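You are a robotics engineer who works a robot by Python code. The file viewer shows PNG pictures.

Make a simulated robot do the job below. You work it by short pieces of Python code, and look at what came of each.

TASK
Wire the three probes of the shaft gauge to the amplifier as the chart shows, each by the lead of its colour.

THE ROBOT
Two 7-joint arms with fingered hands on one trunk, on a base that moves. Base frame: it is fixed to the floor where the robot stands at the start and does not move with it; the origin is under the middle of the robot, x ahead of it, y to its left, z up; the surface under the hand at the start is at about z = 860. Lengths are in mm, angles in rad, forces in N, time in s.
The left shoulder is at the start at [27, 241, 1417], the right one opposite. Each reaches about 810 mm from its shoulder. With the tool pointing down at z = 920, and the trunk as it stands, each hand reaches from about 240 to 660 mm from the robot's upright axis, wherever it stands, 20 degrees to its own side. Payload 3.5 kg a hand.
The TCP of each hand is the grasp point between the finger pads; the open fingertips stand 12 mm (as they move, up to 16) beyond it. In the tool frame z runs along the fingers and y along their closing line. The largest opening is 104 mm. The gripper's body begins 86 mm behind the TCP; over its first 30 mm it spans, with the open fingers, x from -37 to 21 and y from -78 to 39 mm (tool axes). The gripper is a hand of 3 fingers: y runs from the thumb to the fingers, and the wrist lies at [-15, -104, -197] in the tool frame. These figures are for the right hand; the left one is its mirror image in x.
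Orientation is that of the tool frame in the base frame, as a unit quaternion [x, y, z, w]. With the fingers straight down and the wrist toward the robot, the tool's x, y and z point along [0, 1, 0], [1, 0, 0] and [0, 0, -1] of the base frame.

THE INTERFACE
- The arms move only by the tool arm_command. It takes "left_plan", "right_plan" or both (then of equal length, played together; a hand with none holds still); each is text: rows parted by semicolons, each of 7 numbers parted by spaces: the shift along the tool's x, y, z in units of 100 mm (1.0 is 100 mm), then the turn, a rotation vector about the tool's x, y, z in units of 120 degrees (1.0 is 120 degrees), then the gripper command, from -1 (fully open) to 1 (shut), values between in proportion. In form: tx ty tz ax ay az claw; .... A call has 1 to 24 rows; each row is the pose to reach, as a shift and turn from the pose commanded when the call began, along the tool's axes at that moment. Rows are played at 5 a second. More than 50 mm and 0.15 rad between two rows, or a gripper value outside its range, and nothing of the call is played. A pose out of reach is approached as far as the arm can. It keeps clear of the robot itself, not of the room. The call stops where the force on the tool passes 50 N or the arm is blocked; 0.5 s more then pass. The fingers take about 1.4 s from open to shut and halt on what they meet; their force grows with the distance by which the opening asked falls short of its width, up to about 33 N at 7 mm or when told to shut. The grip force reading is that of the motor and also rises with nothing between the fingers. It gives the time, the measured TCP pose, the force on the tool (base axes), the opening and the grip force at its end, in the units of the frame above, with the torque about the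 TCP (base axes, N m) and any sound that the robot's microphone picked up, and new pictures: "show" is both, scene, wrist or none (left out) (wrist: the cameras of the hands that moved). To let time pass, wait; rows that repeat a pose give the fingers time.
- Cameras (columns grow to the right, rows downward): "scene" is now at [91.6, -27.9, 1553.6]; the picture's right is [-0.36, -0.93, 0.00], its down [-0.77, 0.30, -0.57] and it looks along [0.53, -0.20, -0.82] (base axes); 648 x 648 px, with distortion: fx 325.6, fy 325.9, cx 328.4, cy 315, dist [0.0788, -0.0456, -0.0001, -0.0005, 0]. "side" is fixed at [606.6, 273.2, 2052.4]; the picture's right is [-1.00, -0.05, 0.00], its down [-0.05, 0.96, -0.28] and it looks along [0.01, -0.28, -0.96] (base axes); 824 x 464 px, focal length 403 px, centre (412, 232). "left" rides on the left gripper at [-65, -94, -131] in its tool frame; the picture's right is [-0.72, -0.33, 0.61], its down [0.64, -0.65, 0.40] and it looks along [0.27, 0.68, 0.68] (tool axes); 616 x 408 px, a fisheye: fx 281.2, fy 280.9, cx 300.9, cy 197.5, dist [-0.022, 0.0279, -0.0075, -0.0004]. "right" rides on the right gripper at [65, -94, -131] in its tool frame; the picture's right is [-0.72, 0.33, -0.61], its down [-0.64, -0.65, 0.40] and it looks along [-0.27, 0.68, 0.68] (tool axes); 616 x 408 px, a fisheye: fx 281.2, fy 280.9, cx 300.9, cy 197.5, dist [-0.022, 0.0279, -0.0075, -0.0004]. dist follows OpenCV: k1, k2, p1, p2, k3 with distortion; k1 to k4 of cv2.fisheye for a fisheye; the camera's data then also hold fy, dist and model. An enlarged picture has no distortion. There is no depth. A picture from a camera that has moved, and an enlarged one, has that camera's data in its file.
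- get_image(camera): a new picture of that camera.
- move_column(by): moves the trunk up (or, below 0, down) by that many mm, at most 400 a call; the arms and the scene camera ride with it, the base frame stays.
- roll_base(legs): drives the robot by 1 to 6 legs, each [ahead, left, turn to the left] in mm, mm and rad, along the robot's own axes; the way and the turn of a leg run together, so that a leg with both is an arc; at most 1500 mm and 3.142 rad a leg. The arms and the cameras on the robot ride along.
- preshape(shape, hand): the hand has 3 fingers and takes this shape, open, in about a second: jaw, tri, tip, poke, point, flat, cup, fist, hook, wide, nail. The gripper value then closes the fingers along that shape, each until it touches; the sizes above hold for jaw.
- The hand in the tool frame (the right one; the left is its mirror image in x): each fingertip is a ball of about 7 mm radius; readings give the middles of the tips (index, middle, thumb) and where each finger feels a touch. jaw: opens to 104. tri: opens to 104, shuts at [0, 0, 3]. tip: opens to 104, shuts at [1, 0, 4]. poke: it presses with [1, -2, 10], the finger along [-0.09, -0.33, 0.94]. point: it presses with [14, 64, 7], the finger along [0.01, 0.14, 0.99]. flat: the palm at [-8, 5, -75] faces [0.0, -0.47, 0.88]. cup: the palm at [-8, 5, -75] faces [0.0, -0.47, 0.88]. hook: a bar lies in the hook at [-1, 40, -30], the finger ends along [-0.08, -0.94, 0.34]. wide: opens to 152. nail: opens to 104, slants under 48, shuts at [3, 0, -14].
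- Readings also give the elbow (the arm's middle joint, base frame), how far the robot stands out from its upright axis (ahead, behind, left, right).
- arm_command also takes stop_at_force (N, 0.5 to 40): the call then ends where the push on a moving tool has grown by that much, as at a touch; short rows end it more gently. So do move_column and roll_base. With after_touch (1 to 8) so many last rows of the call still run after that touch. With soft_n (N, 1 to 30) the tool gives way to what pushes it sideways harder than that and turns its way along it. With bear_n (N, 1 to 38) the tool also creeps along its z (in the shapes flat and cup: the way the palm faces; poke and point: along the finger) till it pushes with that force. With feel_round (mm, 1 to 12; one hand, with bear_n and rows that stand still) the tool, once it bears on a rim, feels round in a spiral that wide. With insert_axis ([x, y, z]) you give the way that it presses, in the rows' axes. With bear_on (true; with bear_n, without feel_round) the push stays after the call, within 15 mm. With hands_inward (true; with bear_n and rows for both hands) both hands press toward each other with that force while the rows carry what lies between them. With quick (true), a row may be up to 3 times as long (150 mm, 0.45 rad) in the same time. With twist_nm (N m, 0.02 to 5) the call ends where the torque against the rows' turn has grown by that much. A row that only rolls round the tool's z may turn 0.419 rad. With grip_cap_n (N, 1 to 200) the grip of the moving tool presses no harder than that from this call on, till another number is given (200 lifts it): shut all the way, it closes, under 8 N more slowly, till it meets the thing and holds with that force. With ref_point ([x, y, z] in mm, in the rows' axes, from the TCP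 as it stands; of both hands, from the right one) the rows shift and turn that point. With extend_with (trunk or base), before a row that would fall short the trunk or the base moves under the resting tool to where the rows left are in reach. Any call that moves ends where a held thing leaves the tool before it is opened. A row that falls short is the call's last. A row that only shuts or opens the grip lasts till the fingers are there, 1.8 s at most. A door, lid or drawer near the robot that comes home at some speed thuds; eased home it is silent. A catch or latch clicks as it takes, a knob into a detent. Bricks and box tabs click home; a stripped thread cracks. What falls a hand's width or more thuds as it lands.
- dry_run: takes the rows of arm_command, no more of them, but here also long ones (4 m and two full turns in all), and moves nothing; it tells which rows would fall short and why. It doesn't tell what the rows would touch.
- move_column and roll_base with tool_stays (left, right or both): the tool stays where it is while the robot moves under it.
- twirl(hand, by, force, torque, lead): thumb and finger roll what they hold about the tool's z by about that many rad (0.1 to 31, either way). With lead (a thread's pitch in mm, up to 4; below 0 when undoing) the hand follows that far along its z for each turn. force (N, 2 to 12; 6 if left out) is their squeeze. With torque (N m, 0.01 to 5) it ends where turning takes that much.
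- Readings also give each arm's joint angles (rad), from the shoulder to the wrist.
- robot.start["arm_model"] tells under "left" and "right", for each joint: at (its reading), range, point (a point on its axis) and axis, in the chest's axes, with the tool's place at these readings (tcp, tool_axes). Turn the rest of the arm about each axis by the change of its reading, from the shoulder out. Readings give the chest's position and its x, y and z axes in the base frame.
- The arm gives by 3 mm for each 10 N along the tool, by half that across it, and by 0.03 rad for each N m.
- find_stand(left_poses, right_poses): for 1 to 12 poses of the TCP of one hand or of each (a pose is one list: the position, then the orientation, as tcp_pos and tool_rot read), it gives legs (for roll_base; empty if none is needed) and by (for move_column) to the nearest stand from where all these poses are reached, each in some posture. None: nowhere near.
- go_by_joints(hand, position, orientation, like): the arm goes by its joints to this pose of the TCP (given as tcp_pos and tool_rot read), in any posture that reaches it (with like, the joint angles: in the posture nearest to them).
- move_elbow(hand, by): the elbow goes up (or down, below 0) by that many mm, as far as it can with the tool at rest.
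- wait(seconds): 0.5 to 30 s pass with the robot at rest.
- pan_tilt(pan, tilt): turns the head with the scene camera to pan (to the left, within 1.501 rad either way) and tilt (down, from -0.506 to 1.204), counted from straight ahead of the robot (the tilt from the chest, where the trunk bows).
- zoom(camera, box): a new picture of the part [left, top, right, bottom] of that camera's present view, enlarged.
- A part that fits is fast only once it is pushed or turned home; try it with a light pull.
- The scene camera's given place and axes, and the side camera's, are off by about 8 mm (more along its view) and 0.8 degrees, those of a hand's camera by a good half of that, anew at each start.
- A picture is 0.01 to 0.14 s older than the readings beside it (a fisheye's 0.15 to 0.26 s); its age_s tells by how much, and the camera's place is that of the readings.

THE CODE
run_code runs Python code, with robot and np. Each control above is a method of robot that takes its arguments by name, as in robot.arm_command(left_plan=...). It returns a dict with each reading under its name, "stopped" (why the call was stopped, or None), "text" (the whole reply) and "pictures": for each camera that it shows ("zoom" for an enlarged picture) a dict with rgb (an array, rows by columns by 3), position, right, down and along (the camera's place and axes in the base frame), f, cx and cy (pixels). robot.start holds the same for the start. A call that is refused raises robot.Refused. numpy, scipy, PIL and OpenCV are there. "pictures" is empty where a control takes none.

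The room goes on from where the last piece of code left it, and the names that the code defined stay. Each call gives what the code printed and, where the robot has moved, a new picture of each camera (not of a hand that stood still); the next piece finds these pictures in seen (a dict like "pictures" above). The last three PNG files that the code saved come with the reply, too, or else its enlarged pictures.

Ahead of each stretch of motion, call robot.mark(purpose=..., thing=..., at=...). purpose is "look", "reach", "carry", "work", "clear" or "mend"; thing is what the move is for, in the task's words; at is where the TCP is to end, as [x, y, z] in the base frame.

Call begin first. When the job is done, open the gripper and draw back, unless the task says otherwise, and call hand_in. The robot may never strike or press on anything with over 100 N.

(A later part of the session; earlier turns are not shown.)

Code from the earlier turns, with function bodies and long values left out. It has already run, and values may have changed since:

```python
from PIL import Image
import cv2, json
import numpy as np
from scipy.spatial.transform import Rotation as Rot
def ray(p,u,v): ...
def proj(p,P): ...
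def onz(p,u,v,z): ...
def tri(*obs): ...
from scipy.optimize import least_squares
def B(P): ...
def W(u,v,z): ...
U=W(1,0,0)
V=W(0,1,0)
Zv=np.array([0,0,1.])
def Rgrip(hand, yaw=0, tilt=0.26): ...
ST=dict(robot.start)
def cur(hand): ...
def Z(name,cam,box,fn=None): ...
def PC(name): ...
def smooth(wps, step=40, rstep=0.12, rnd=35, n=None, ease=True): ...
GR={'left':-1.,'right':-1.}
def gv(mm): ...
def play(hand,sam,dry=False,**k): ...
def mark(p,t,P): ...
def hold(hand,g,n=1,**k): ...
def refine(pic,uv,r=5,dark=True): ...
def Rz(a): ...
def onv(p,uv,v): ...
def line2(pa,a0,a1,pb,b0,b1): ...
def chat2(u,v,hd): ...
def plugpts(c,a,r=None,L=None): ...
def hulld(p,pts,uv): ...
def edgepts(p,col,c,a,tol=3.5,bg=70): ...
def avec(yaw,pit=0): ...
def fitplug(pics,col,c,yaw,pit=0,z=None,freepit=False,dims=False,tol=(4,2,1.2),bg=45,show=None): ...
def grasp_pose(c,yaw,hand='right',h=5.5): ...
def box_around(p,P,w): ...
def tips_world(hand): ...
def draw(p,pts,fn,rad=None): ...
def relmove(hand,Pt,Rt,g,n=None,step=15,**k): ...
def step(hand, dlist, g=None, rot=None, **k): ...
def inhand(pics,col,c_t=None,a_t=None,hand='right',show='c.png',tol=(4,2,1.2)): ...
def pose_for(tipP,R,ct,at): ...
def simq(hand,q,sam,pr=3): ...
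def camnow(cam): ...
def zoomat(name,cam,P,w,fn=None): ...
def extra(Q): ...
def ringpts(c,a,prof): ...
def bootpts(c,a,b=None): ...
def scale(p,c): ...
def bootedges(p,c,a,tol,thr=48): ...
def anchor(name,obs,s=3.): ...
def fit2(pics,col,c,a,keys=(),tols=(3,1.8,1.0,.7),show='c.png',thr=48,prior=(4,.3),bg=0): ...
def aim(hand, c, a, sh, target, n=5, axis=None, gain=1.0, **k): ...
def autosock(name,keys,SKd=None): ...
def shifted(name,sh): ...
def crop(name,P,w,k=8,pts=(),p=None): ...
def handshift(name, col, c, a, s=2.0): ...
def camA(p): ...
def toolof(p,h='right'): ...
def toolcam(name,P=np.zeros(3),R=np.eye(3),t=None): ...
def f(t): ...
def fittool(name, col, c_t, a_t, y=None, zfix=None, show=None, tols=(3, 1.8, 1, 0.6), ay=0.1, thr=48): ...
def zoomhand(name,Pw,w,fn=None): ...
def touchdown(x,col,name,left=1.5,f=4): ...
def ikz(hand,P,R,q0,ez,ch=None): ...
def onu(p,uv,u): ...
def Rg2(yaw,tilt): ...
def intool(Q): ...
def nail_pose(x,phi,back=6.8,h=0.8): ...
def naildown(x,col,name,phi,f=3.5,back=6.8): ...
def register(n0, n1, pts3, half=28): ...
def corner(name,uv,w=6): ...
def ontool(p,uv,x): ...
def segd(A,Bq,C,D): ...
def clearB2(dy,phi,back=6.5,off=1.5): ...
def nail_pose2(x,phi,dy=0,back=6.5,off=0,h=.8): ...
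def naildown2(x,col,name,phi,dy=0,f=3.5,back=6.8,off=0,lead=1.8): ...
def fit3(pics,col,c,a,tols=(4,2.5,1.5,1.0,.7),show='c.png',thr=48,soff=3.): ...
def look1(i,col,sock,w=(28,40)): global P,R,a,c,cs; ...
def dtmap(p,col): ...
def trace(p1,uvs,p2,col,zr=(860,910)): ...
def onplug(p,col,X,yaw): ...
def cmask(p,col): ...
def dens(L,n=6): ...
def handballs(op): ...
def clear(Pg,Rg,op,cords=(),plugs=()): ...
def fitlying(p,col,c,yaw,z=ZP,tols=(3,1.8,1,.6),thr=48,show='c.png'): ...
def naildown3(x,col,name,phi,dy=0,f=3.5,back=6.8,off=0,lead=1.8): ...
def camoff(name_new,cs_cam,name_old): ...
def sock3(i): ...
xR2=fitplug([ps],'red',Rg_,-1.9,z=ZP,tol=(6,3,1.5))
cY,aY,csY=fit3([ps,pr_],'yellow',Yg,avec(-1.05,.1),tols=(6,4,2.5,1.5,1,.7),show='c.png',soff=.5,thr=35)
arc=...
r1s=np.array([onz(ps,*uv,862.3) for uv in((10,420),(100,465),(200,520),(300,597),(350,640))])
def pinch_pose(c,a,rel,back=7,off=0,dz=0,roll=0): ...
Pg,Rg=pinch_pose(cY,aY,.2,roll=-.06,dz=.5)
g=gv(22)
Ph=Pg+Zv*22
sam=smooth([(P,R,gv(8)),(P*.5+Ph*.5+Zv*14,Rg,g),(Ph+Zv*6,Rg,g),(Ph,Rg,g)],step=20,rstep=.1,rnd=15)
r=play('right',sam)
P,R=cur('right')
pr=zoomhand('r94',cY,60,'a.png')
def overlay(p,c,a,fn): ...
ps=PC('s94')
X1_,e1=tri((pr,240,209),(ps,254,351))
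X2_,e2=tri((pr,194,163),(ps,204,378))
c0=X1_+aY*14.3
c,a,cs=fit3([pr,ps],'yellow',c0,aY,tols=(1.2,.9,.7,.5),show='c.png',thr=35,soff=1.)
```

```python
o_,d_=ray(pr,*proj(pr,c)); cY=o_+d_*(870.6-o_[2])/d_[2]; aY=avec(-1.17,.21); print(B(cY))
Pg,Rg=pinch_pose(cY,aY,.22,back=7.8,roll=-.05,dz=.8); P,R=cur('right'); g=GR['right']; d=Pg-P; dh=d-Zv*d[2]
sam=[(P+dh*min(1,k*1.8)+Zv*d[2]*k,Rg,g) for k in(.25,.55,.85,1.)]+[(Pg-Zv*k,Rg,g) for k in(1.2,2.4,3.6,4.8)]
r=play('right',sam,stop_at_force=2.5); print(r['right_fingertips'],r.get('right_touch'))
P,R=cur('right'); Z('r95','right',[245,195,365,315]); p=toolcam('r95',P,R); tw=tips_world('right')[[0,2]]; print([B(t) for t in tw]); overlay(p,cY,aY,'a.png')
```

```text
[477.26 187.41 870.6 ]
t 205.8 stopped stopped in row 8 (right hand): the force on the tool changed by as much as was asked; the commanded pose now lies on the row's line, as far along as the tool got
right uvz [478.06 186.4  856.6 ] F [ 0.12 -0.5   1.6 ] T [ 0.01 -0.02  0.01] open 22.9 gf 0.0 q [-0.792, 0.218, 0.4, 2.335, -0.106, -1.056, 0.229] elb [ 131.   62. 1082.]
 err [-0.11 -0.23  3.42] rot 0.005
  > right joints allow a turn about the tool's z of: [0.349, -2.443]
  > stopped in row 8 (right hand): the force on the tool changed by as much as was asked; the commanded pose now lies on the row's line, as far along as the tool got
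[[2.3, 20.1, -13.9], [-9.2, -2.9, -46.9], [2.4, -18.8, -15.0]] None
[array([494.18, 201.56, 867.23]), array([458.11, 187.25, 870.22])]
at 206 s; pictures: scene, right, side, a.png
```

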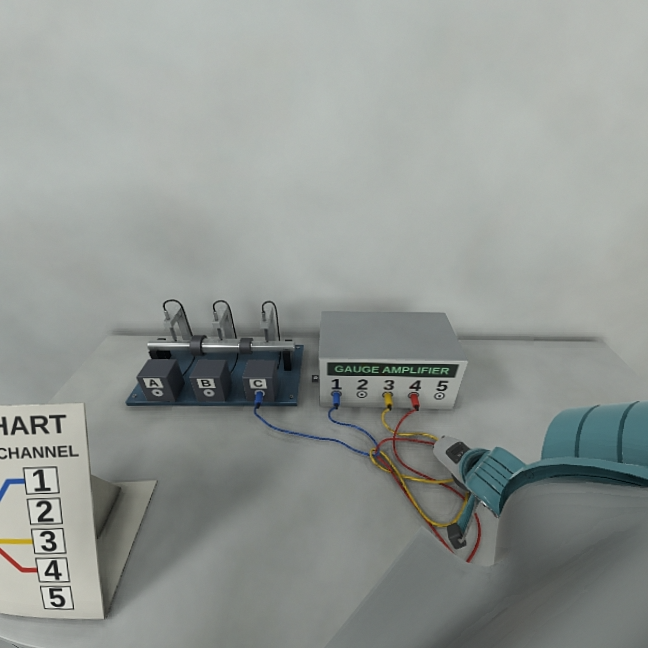

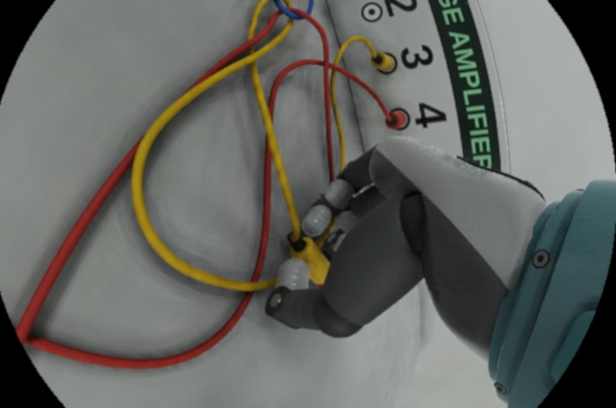

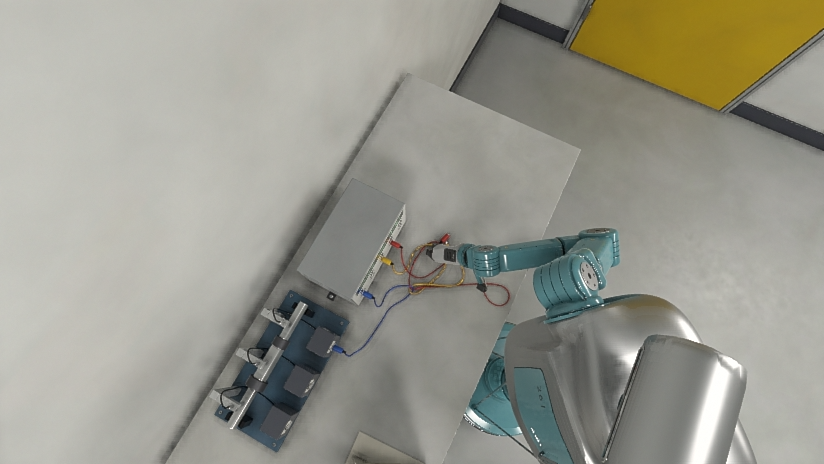

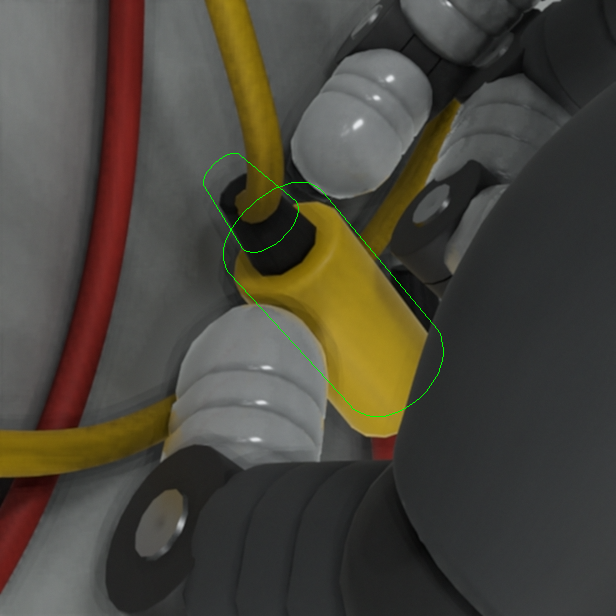

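```python
Xr=onz(p,283,252,867.8); c0=Xr+aY*14.3; print(B(c0))
c,a,_=fit3([p],'yellow',c0,avec(-1.25,.22),tols=(1.5,1,.7,.5),show='a.png',thr=35)
o_,d_=ray(p,*proj(p,c)); 
for z in(c[2],870.8):
    c_=o_+d_*(z-o_[2])/d_[2]; l=np.cross(Zv,a); l/=np.linalg.norm(l); up=np.cross(a,l)
    print(B(c_),'tips along',(tw-c_)@a,'left',(tw-c_)@l,'above',(tw-c_)@up,'axis in tool',R.T@a)
```

```text
[478.4  183.18 870.78]
yellow centre [475.39 185.8  872.26] yaw -1.147 pitch 0.121 tip [484.9  164.72 875.07] offsets []
[475.39 185.8  872.26] tips along [-7.19 -8.61] left [ 23.61 -15.15] above [-4.19 -1.01] axis in tool [-0.95  0.03  0.3 ]
[477.52 184.49 870.8 ] tips along [ -9.08 -10.5 ] left [ 22.2  -16.56] above [-2.49  0.69] axis in tool [-0.95  0.03  0.3 ]
at 206 s; pictures: a.png
```

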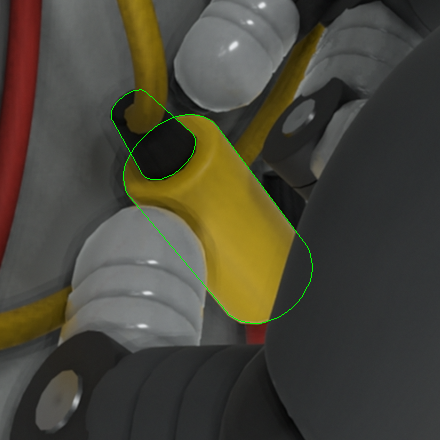

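```python
l=np.cross(Zv,avec(-1.15)); d=Zv*2.0-l*3.3+avec(-1.15)*1.0
rots=[Rot.from_rotvec(a*.05*k).as_matrix() for k in(.6,1,1,1)]
r=step('right',[d*.6,d,d,d],g=[GR['right'],1,1,1],rot=rots,grip_cap_n=5); print(r['right_fingertips'],r.get('right_touch'))
P,R=cur('right'); Z('r96','right',[245,195,365,315]); ft=np.array(r['right_fingertips'])[[0,2]]
ct,at=fittool('r96','yellow',np.array([-4.,-1,-12.3]),np.array([-.95,0,.3]),y=ft[:,1].mean()+.2,show='c.png',thr=35,tols=(2,1.3,.8,.6))
m=ft.mean(0)-ct; print('pinch along',m@at,'off axis',m-(m@at)*at)
```

```text
t 207.1 stopped None
right uvz [475.34 183.48 859.  ] F [ 0.24 -1.21  0.7 ] T [ 0.01 -0.    0.01] open 10.0 gf 5.6 q [-0.841, 0.195, 0.398, 2.34, -0.15, -0.963, 0.267] elb [ 120.   60. 1088.]
 err [-0.11 -0.67  0.4 ] rot 0.008
  > right joints allow a turn about the tool's z of: [0.349, -2.618]
[[4.1, 10.9, -13.5], [-8.2, -3.2, -48.6], [3.3, -13.9, -14.5]] [[4.2, 6.3, -12.7], None, [3.4, -9.0, -12.9]]
r96 centre [ -5.74  -1.33 -10.78] axis [-0.99 -0.02  0.17]
pinch along -9.84088839082886 off axis [-0.26 -0.35 -1.59]
at 207 s; pictures: scene, right, side, c.png
```

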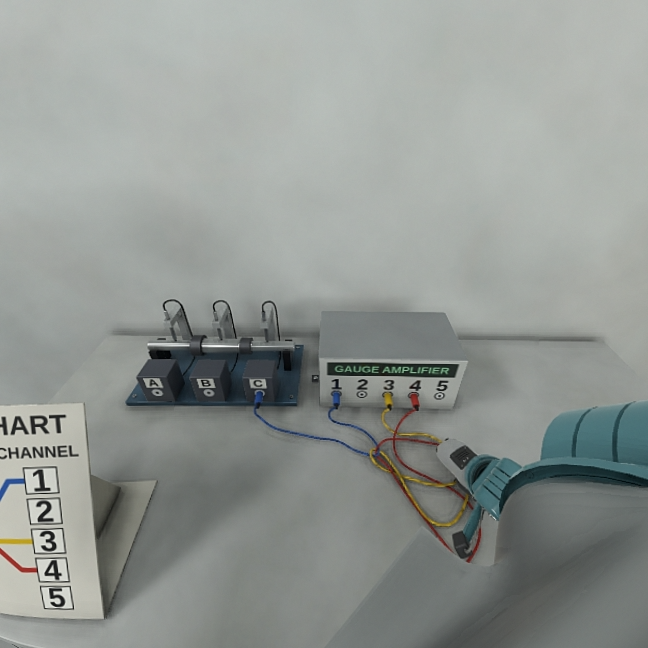

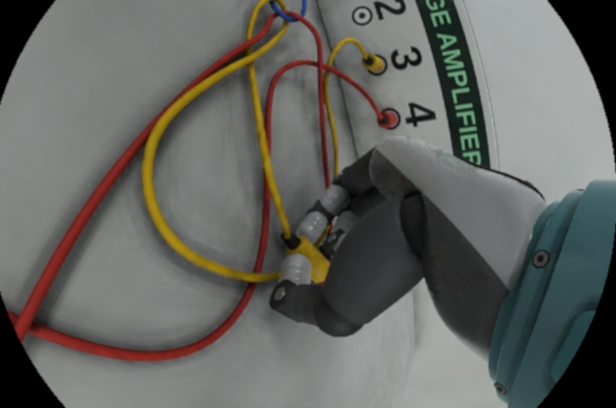

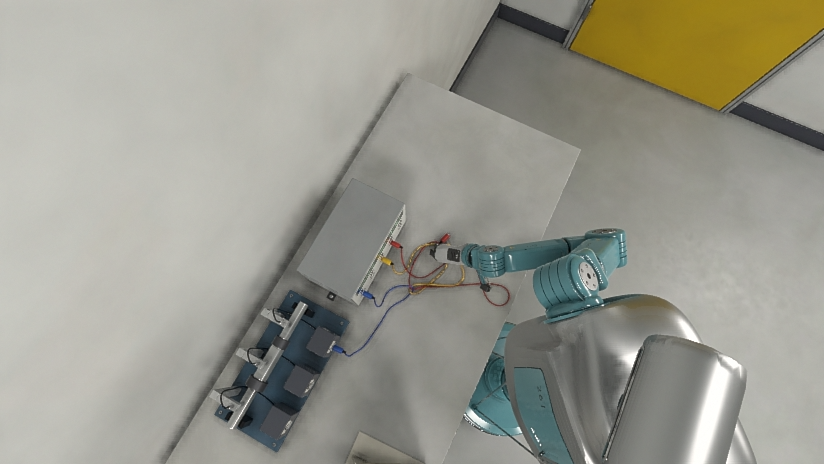

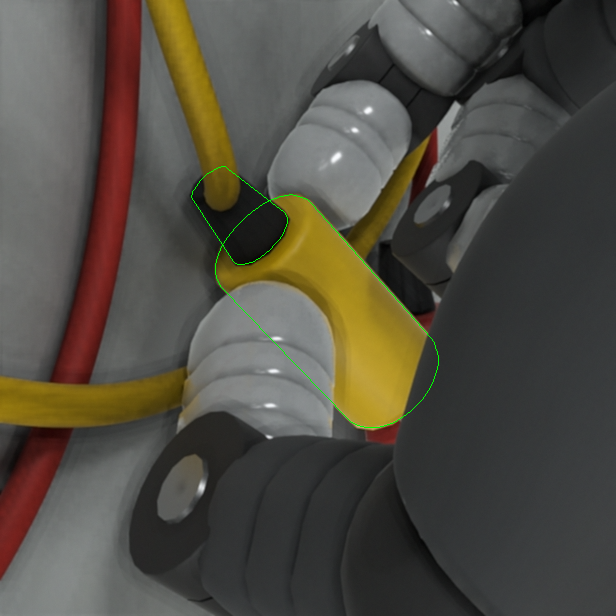

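```python
a=R@at; ah=a*[1,1,0]/np.linalg.norm(a[:2]); l=np.cross(Zv,ah); Xp=P+R@np.array([3.7,-1.5,-14.])
Rn=Rot.from_rotvec(-a*.07).as_matrix()@R; Pn=Xp+ah*3.2-Zv*.9-Rn@np.array([3.7,-1.5,-14.])
r=play('right',[(P,R,gv(18)),(P,R,gv(18)),(Pn,Rn,gv(18))],stop_at_force=4)
r=step('right',[0*U]*3,g=1,grip_cap_n=5); print(r['right_fingertips'],r.get('right_touch'))
P,R=cur('right'); Z('r97','right',[245,195,365,315]); ft=np.array(r['right_fingertips'])[[0,2]]
ct,at=fittool('r97','yellow',np.array([-3.,-1,-12.5]),at,y=ft[:,1].mean()+.2,show='c.png',thr=35,tols=(2.5,1.5,.8,.6))
m=ft.mean(0)-ct; print('pinch along',m@at,'off axis',m-(m@at)*at)
```

```text
t 208.8 stopped None
right uvz [474.55 180.46 858.8 ] F [0.28 0.57 1.  ] T [0.03 0.01 0.01] open 18.0 gf 0.1 q [-0.813, 0.248, 0.401, 2.337, -0.093, -1.072, 0.264] elb [ 135.   57. 1087.]
 err [-1.14  0.31  0.78] rot 0.008
  > right joints allow a turn about the tool's z of: [0.524, -2.443]
t 209.9 stopped None
right uvz [474.37 180.37 858.8 ] F [ 0.07 -0.63  0.3 ] T [ 0.   -0.01  0.  ] open 10.5 gf 2.9 q [-0.815, 0.248, 0.401, 2.337, -0.094, -1.07, 0.264] elb [ 134.   51. 1088.]
 err [-0.18 -0.08  0.  ] rot 0.0
  > right joints allow a turn about the tool's z of: [0.524, -2.443]
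[[2.8, 12.1, -14.0], [-9.0, -3.0, -52.1], [2.2, -13.8, -14.5]] [[2.9, 8.0, -12.5], None, [3.2, -8.0, -14.3]]
r97 centre [ -4.4   -0.67 -12.87] axis [-0.98 -0.02  0.21]
pinch along -7.0307938894385895 off axis [ 0.03 -0.33  0.13]
at 210 s; pictures: scene, right, side, c.png
```

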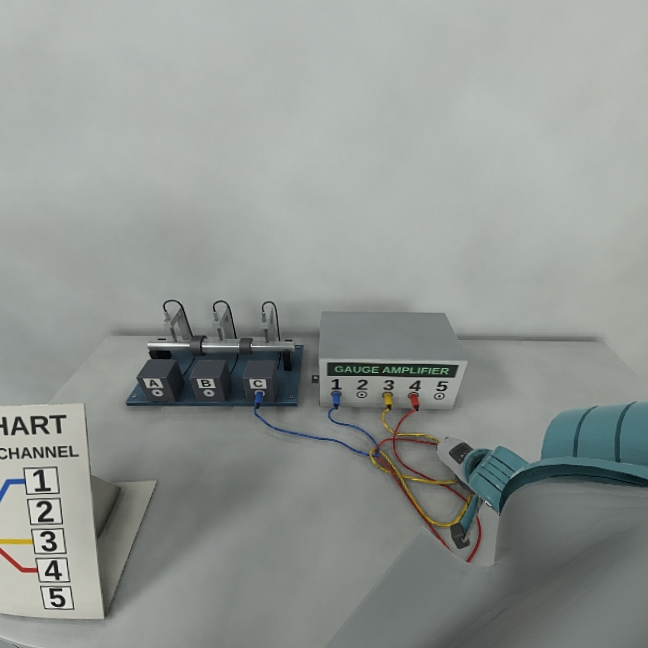

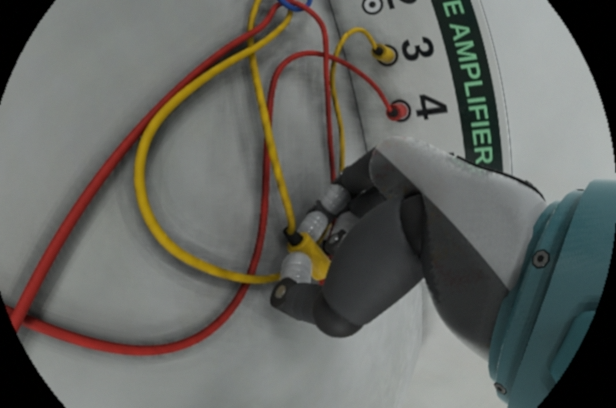

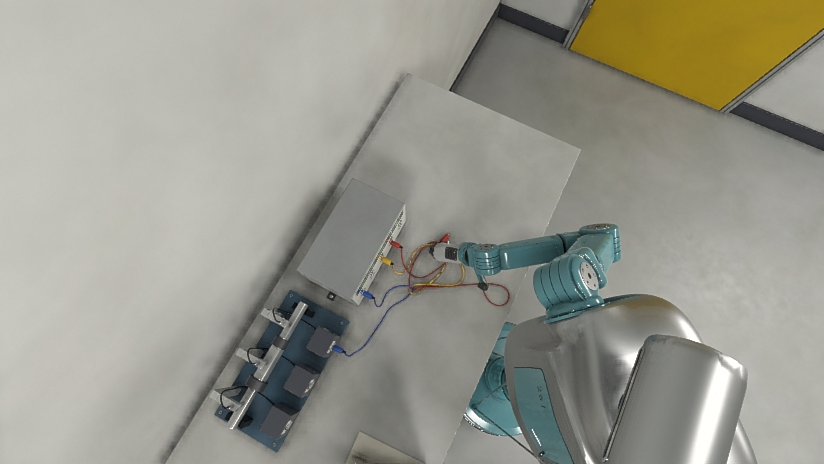

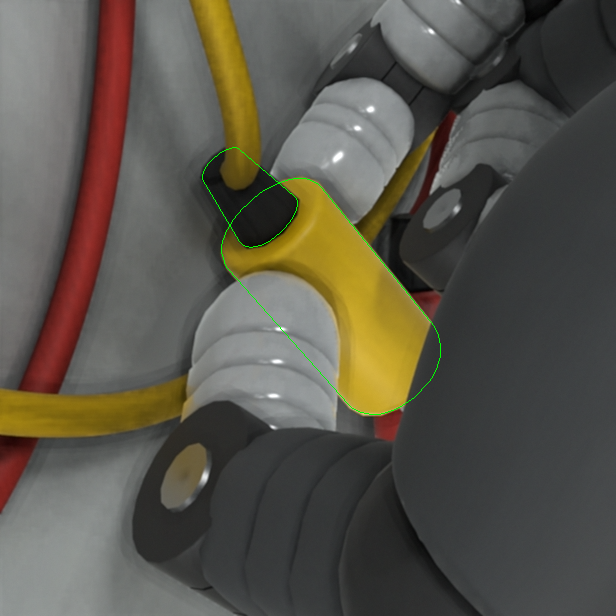

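```python
r=hold('right',1,n=2,grip_cap_n=20)
mark('carry','second yellow plug to probe B',W(615,697,890))
r=step('right',[Zv*3,Zv*9,Zv*17+V*2,Zv*26+V*6,Zv*34+V*12]); print(r['right_fingertips'],r.get('right_touch'))
P,R=cur('right'); Z('r98','right',[245,195,365,315]); ft=np.array(r['right_fingertips'])[[0,2]]
ct,at=fittool('r98','yellow',ct,at,y=ft[:,1].mean()+.2,show='c.png',thr=35,tols=(2.5,1.5,.8,.6))
m=ft.mean(0)-ct; print('pinch along',m@at,'off axis',m-(m@at)*at)
wps=[(P,R,1),(W(495,260,912),Rgrip('right',-.85,.3),1),(W(500,380,915),Rgrip('right',-.35,.24),1),(W(480,500,912),Rgrip('right',0,.22),1)]
sam=smooth(wps,step=25); simq('right',np.array(ST['right_joint angles']),sam,pr=2); play('right',sam,dry=True)
```

```text
t 210.7 stopped None
right uvz [474.46 180.41 858.7 ] F [0.69 0.88 0.5 ] T [-0.   -0.01  0.02] open 9.3 gf 8.7 q [-0.815, 0.248, 0.401, 2.337, -0.094, -1.07, 0.264] elb [ 134.   51. 1088.]
 tips [[3.0, 10.9, -13.6], [-7.8, -2.6, -58.5], [2.2, -13.8, -14.5]] [('right_touch', [[3.2, 6.8, -14.0], None, [1.6, -8.9, -15.0]])]
t 212.1 stopped None
right uvz [473.18 191.63 892.5 ] F [ 0.08 -0.18 -0.2 ] T [0.01 0.   0.01] open 9.3 gf 9.0 q [-0.81, 0.265, 0.421, 2.459, -0.061, -1.204, 0.248] elb [ 137.   50. 1086.]
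 err [-1.27 -0.78 -0.2 ] rot 0.0
  > right joints allow a turn about the tool's z of: [0.524, -2.967]
[[3.0, 10.9, -13.6], [-7.8, -2.3, -58.7], [2.2, -13.8, -14.5]] [[2.6, 6.8, -13.9], None, [2.1, -8.0, -15.3]]
r98 centre [ -3.8   -1.25 -13.72] axis [-0.97  0.01  0.23]
pinch along -6.308410200007678 off axis [ 0.26 -0.15  1.11]
    [476. 200. 895.] [-0.81  0.29  0.42  2.47 -0.02 -1.19  0.23] 0.0 [ 146.   46. 1090.]
    [488. 239. 906.] [-0.81  0.4   0.43  2.48  0.15 -1.11  0.17] 0.0 [ 176.   29. 1098.]
    [496. 285. 912.] [-0.76  0.54  0.39  2.46  0.3  -1.06  0.1 ] 0.0 [ 217.   21. 1102.]
    [498. 333. 914.] [-0.65  0.67  0.28  2.42  0.41 -1.05  0.03] 0.0 [ 266.   26. 1099.]
    [498. 381. 915.] [-0.47  0.77  0.13  2.36  0.51 -1.05 -0.05] 0.0 [ 312.   42. 1094.]
    [492. 429. 914.] [-0.26  0.79 -0.05  2.3   0.57 -1.09 -0.14] 0.0 [ 343.   72. 1080.]
    [484. 476. 913.] [-0.05  0.74 -0.22  2.23  0.62 -1.14 -0.23] 0.0 [ 365.  111. 1063.]
    [480. 500. 912.] [ 0.04  0.71 -0.29  2.18  0.65 -1.16 -0.29] 0.0 [ 374.  132. 1057.]
every row is in reach
right fingertips at the last pose, as now bent (base frame): [[646.0, 262.0, 924.0], [642.0, 250.0, 970.0], [636.0, 239.0, 925.0]]
at 212 s; pictures: scene, right, side, c.png
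```

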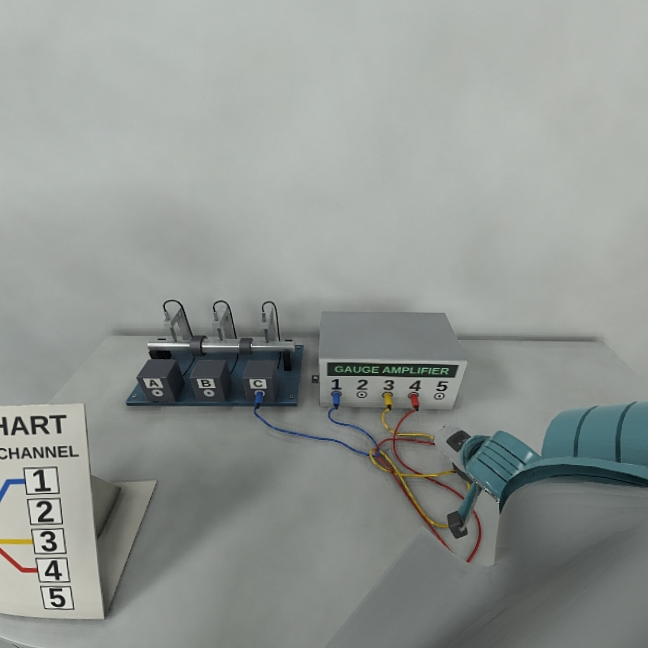

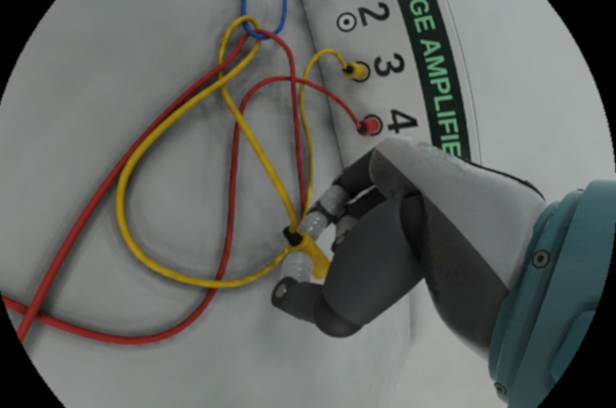

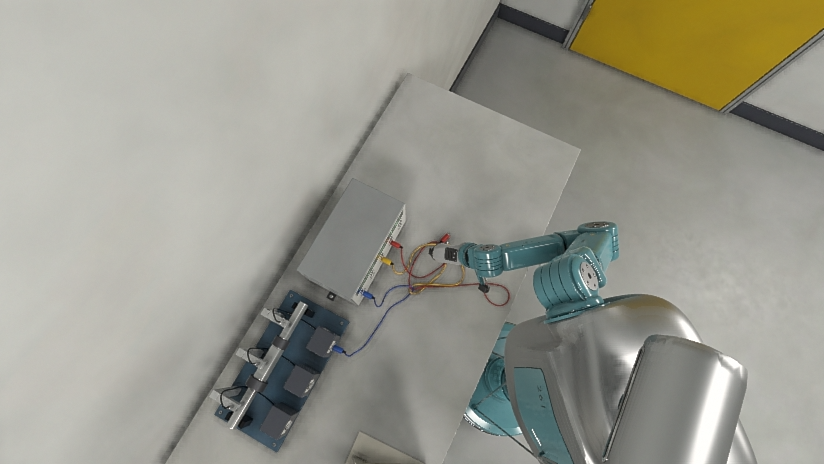

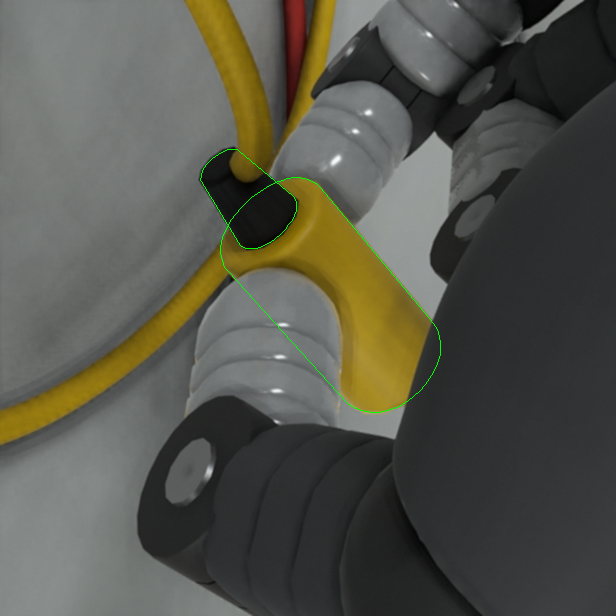

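```python
r=play('right',sam,grip_cap_n=22); print(r['right_fingertips'],r.get('right_touch'))
def inhand(name,col,show='c.png'):
    global P,R,ct,at
    P,R=cur('right'); Z(name,'right',[245,195,365,315]); ft=np.array(ST['right_fingertips'])[[0,2]]
    ct,at=fittool(name,col,ct,at,y=ft[:,1].mean()+.2,show=show,thr=35,tols=(2.5,1.5,.8,.6))
    m=ft.mean(0)-ct; print('pinch along',round(m@at,1),'off axis',m-(m@at)*at)
inhand('r99','yellow')
Z('d20','side',[370,220,500,350],'a.png'); zoomat('l99','left',W(500,420,880),55,'b.png')
```

```text
t 215.5 stopped None
right uvz [480.21 500.31 911.2 ] F [-0.1  -0.27 -0.2 ] T [0.02 0.01 0.01] open 9.2 gf 10.0 q [0.059, 0.74, -0.326, 2.169, 0.653, -1.127, -0.264] elb [ 383.  129. 1062.]
 err [ 0.21  0.31 -0.8 ] rot 0.009
  > right joints allow a turn about the tool's z of: [1.396, -4.014]
[[3.0, 10.9, -13.6], [-7.7, -1.9, -58.9], [2.4, -13.3, -15.2]] [[3.2, 6.4, -13.3], None, [2.7, -8.1, -14.7]]
r99 centre [ -4.    -1.   -13.43] axis [-0.98  0.02  0.21]
pinch along -6.8 off axis [ 0.09 -0.09  0.42]
at 216 s; pictures: scene, right, side, c.png, a.png, b.png
```

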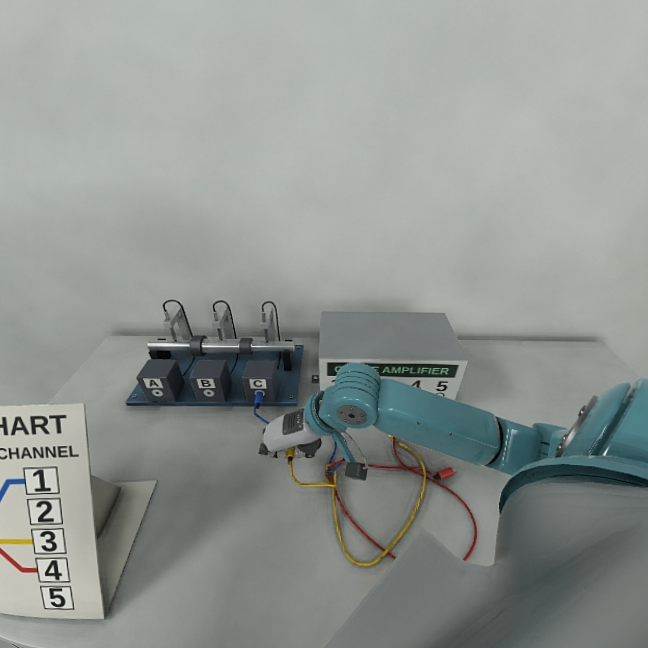

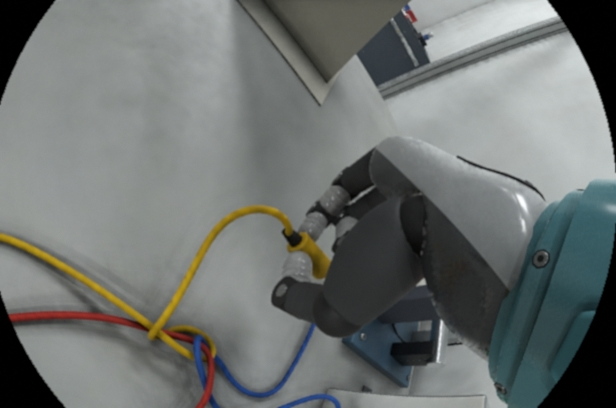

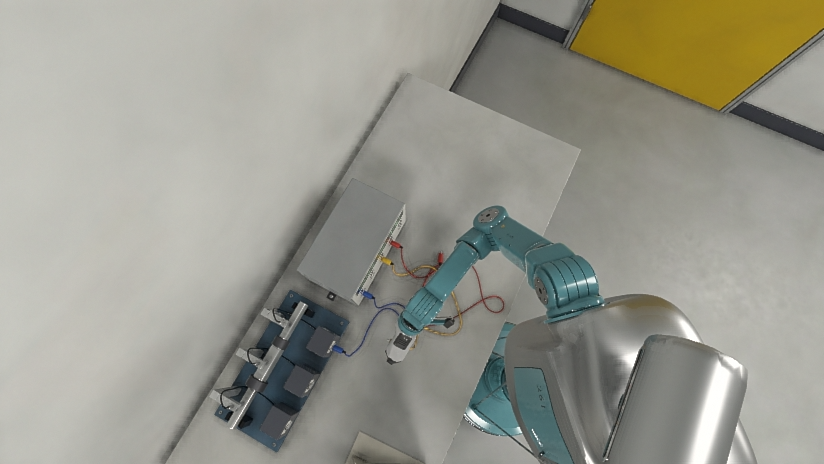

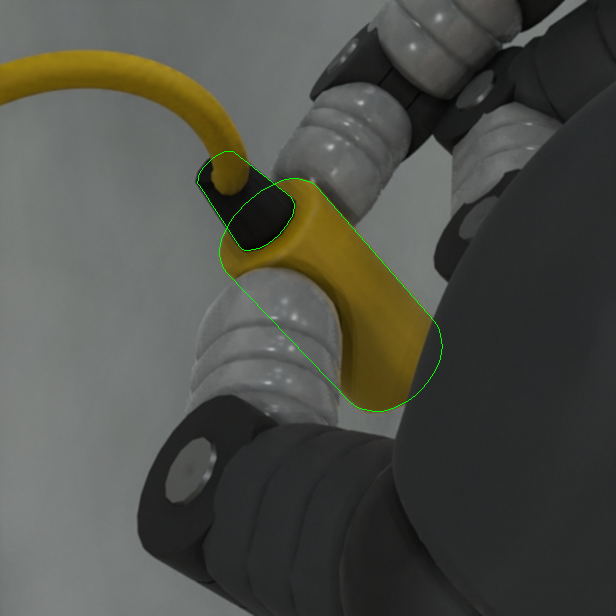

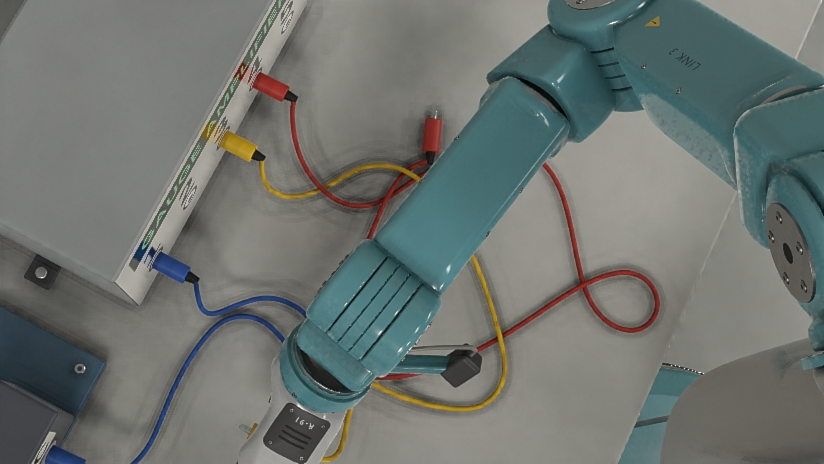

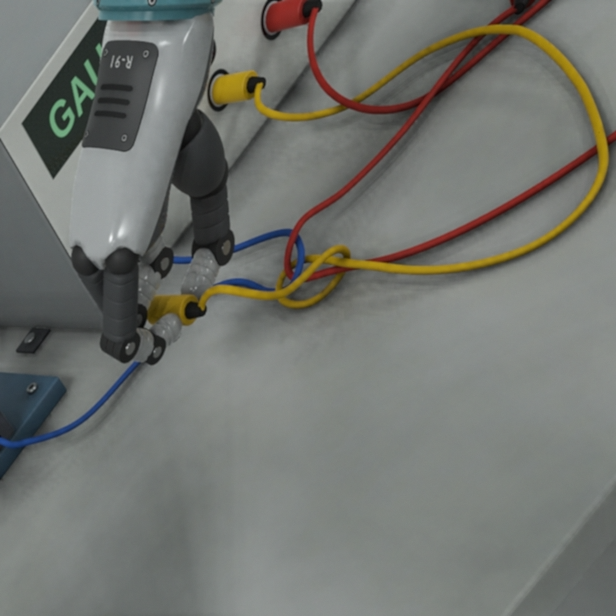

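```python
zoomat('s100','scene',W(629,750,915),42,'a.png'); oAB=autosock('s100',['sA','sB']); p100=PC('s100'); print(oAB,{k:onu(p100,v,627) for k,v in oAB.items()})
Rn=Rgrip('right',0,.23); Pn=pose_for(W(500,696,915),Rn,ct,at)
sam=smooth([(P,R,1),(W(470,600,905),Rn,1),(Pn,Rn,1)],step=16); print(len(sam)); simq('right',np.array(ST['right_joint angles']),sam,pr=4)
r=play('right',sam); print(r['right_fingertips'],r.get('right_touch'))
inhand('r100','yellow',show=None); pr=zoomhand('r101',W(628,680,910),55,'b.png'); zoomat('l101','left',W(540,580,880),70,'c.png')
```

```text
{'sA': (137.4, 352.2), 'sB': (525.0, 357.8)} {'sA': array([627.  , 804.71, 905.  ]), 'sB': array([627.  , 695.09, 905.45])}
15
    [480. 506. 911.] [ 0.08  0.73 -0.34  2.16  0.65 -1.14 -0.26] 0.0 [ 382.  134. 1061.]
    [474. 563. 907.] [ 0.24  0.57 -0.46  2.05  0.54 -1.21 -0.24] 0.0 [ 383.  193. 1038.]
    [472. 622. 904.] [ 0.38  0.41 -0.55  1.89  0.45 -1.23 -0.24] 0.0 [ 383.  253. 1030.]
    [475. 682. 901.] [ 0.52  0.27 -0.6   1.67  0.41 -1.2  -0.26] 0.0 [ 383.  311. 1036.]
    [476. 697. 901.] [ 0.55  0.23 -0.61  1.6   0.4  -1.19 -0.26] 0.0 [ 382.  326. 1039.]
t 219.0 stopped None
right uvz [475.11 696.88 899.4 ] F [ 0.24 -0.99  0.8 ] T [0.03 0.01 0.01] open 9.2 gf 10.0 q [0.56, 0.232, -0.623, 1.599, 0.401, -1.185, -0.25] elb [ 384.  324. 1041.]
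 err [-0.77  0.25 -1.11] rot 0.004
  > right joints allow a turn about the tool's z of: [1.047, -1.571]
[[3.0, 10.9, -13.6], [-7.7, -1.9, -58.9], [1.6, -14.5, -15.0]] [[2.8, 5.9, -12.3], None, [2.5, -8.2, -15.9]]
r100 centre [ -3.6   -1.58 -14.02] axis [-0.98  0.04  0.21]
pinch along -5.8 off axis [0.21 0.   0.97]
at 219 s; pictures: scene, right, side, a.png, b.png, c.png
```

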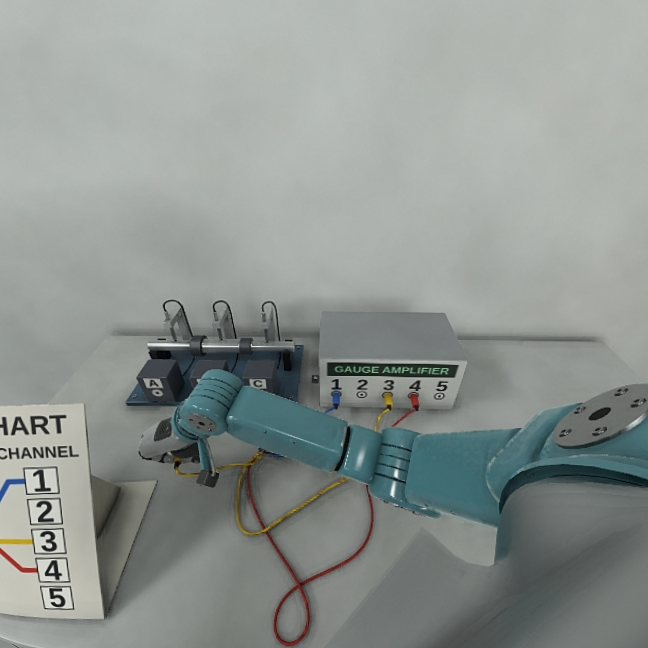

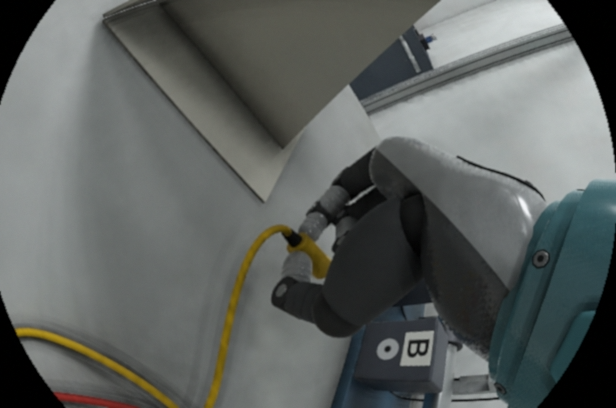

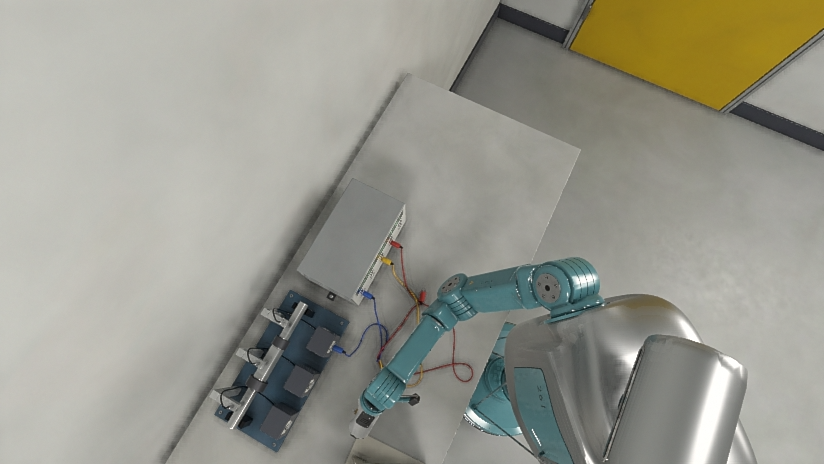

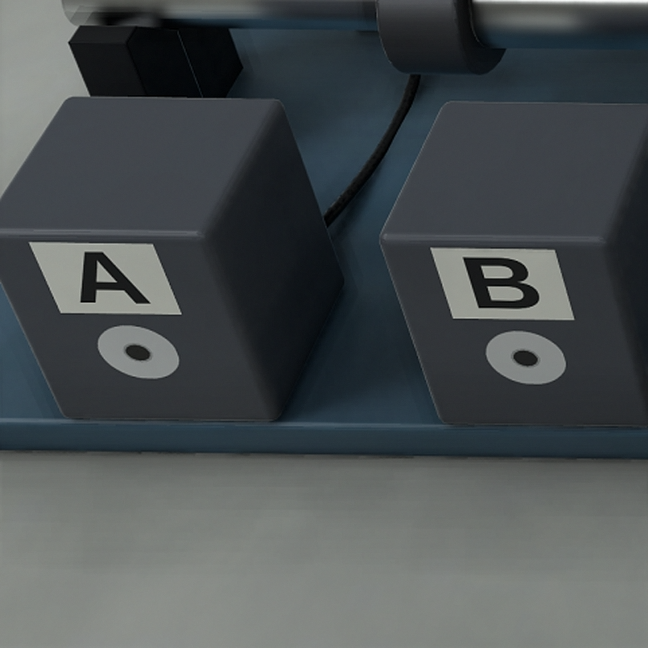

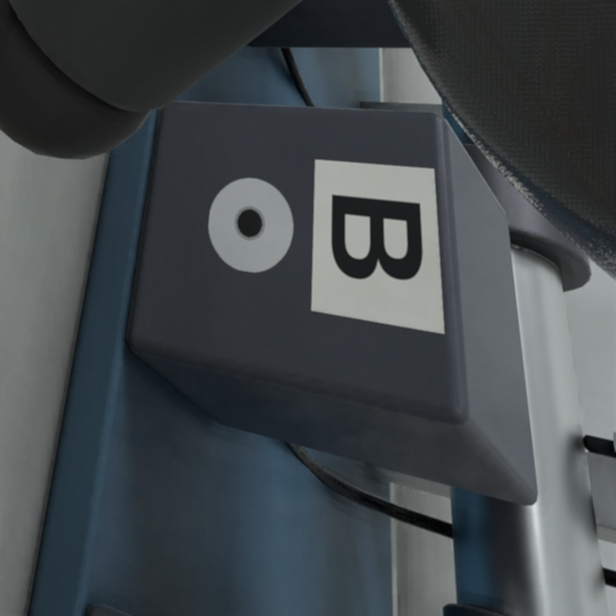

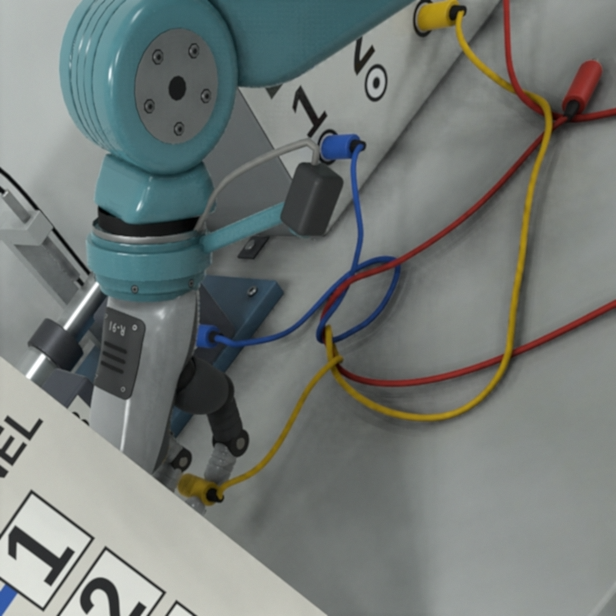

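```python
oB=refine('r101',refine('r101',(250,223),20),18); cs4=[corner('r101',q) for q in((315,159),(311,311),(444,334),(435,168))]
LAB=np.array([[-.3,17.1,16.2],[-.3,-17.2,16.2],[-.3,-17.2,44.4],[-.3,17.1,44.4]])
def f(y): return np.r_[(proj(pr,W(*y))-oB),(proj(pr,np.array([W(*(y+o)) for o in LAB]))-cs4).ravel()]
s_=least_squares(f,[627,696,904.]); print(s_.x,np.abs(s_.fun).max(),onu(pr,oB,627))
SB=W(*onu(pr,oB,627.0))
# box corners against the socket, for the close view
print([ (onu(pr,q,628)-B(SB)).round(1) for q in((128,345),(465,420),(160,103),(441,115))])
c,a=P+R@ct,R@at
sam_t=SB-U*22
r=aim('right',c,a,np.zeros(3),sam_t,n=10,axis=avec(0,.02)); print(r['right_fingertips'],r.get('right_touch'))
inhand('r102','yellow',show=None); pr=zoomhand('r103',W(625,660,905),90,'a.png'); zoomat('l103','left',W(600,670,900),30,'b.png'); zoomat('s103','scene',W(610,690,900),40,'c.png')
```

```text
[627.03 696.73 904.34] 0.4427171488382555 [627.   696.64 904.37]
[array([  1. , -31.7, -29.3]), array([  1. , -31.2,  47. ]), array([  1. ,  30.3, -30.3]), array([ 1. , 30.9, 46.4])]
t 221.8 stopped None
right uvz [583.11 697.07 889.1 ] F [-0.17  0.36  0.  ] T [ 0.02 -0.04  0.02] open 9.2 gf 10.0 q [0.738, 0.26, -0.555, 1.204, 0.595, -1.018, -0.485] elb [ 421.  346. 1075.]
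 err [ 1.57 -1.21 -0.34] rot 0.007
  > right joints allow a turn about the tool's z of: [2.094, -0.873]
[[3.0, 10.9, -13.6], [-7.7, -1.9, -58.9], [2.0, -13.3, -15.1]] [[3.1, 5.9, -13.3], None, [3.2, -8.5, -15.5]]
r102 centre [ -4.12  -1.   -13.45] axis [-0.98  0.02  0.19]
pinch along -6.7 off axis [ 0.06 -0.07  0.34]
at 222 s; pictures: scene, right, side, a.png, b.png, c.png
```

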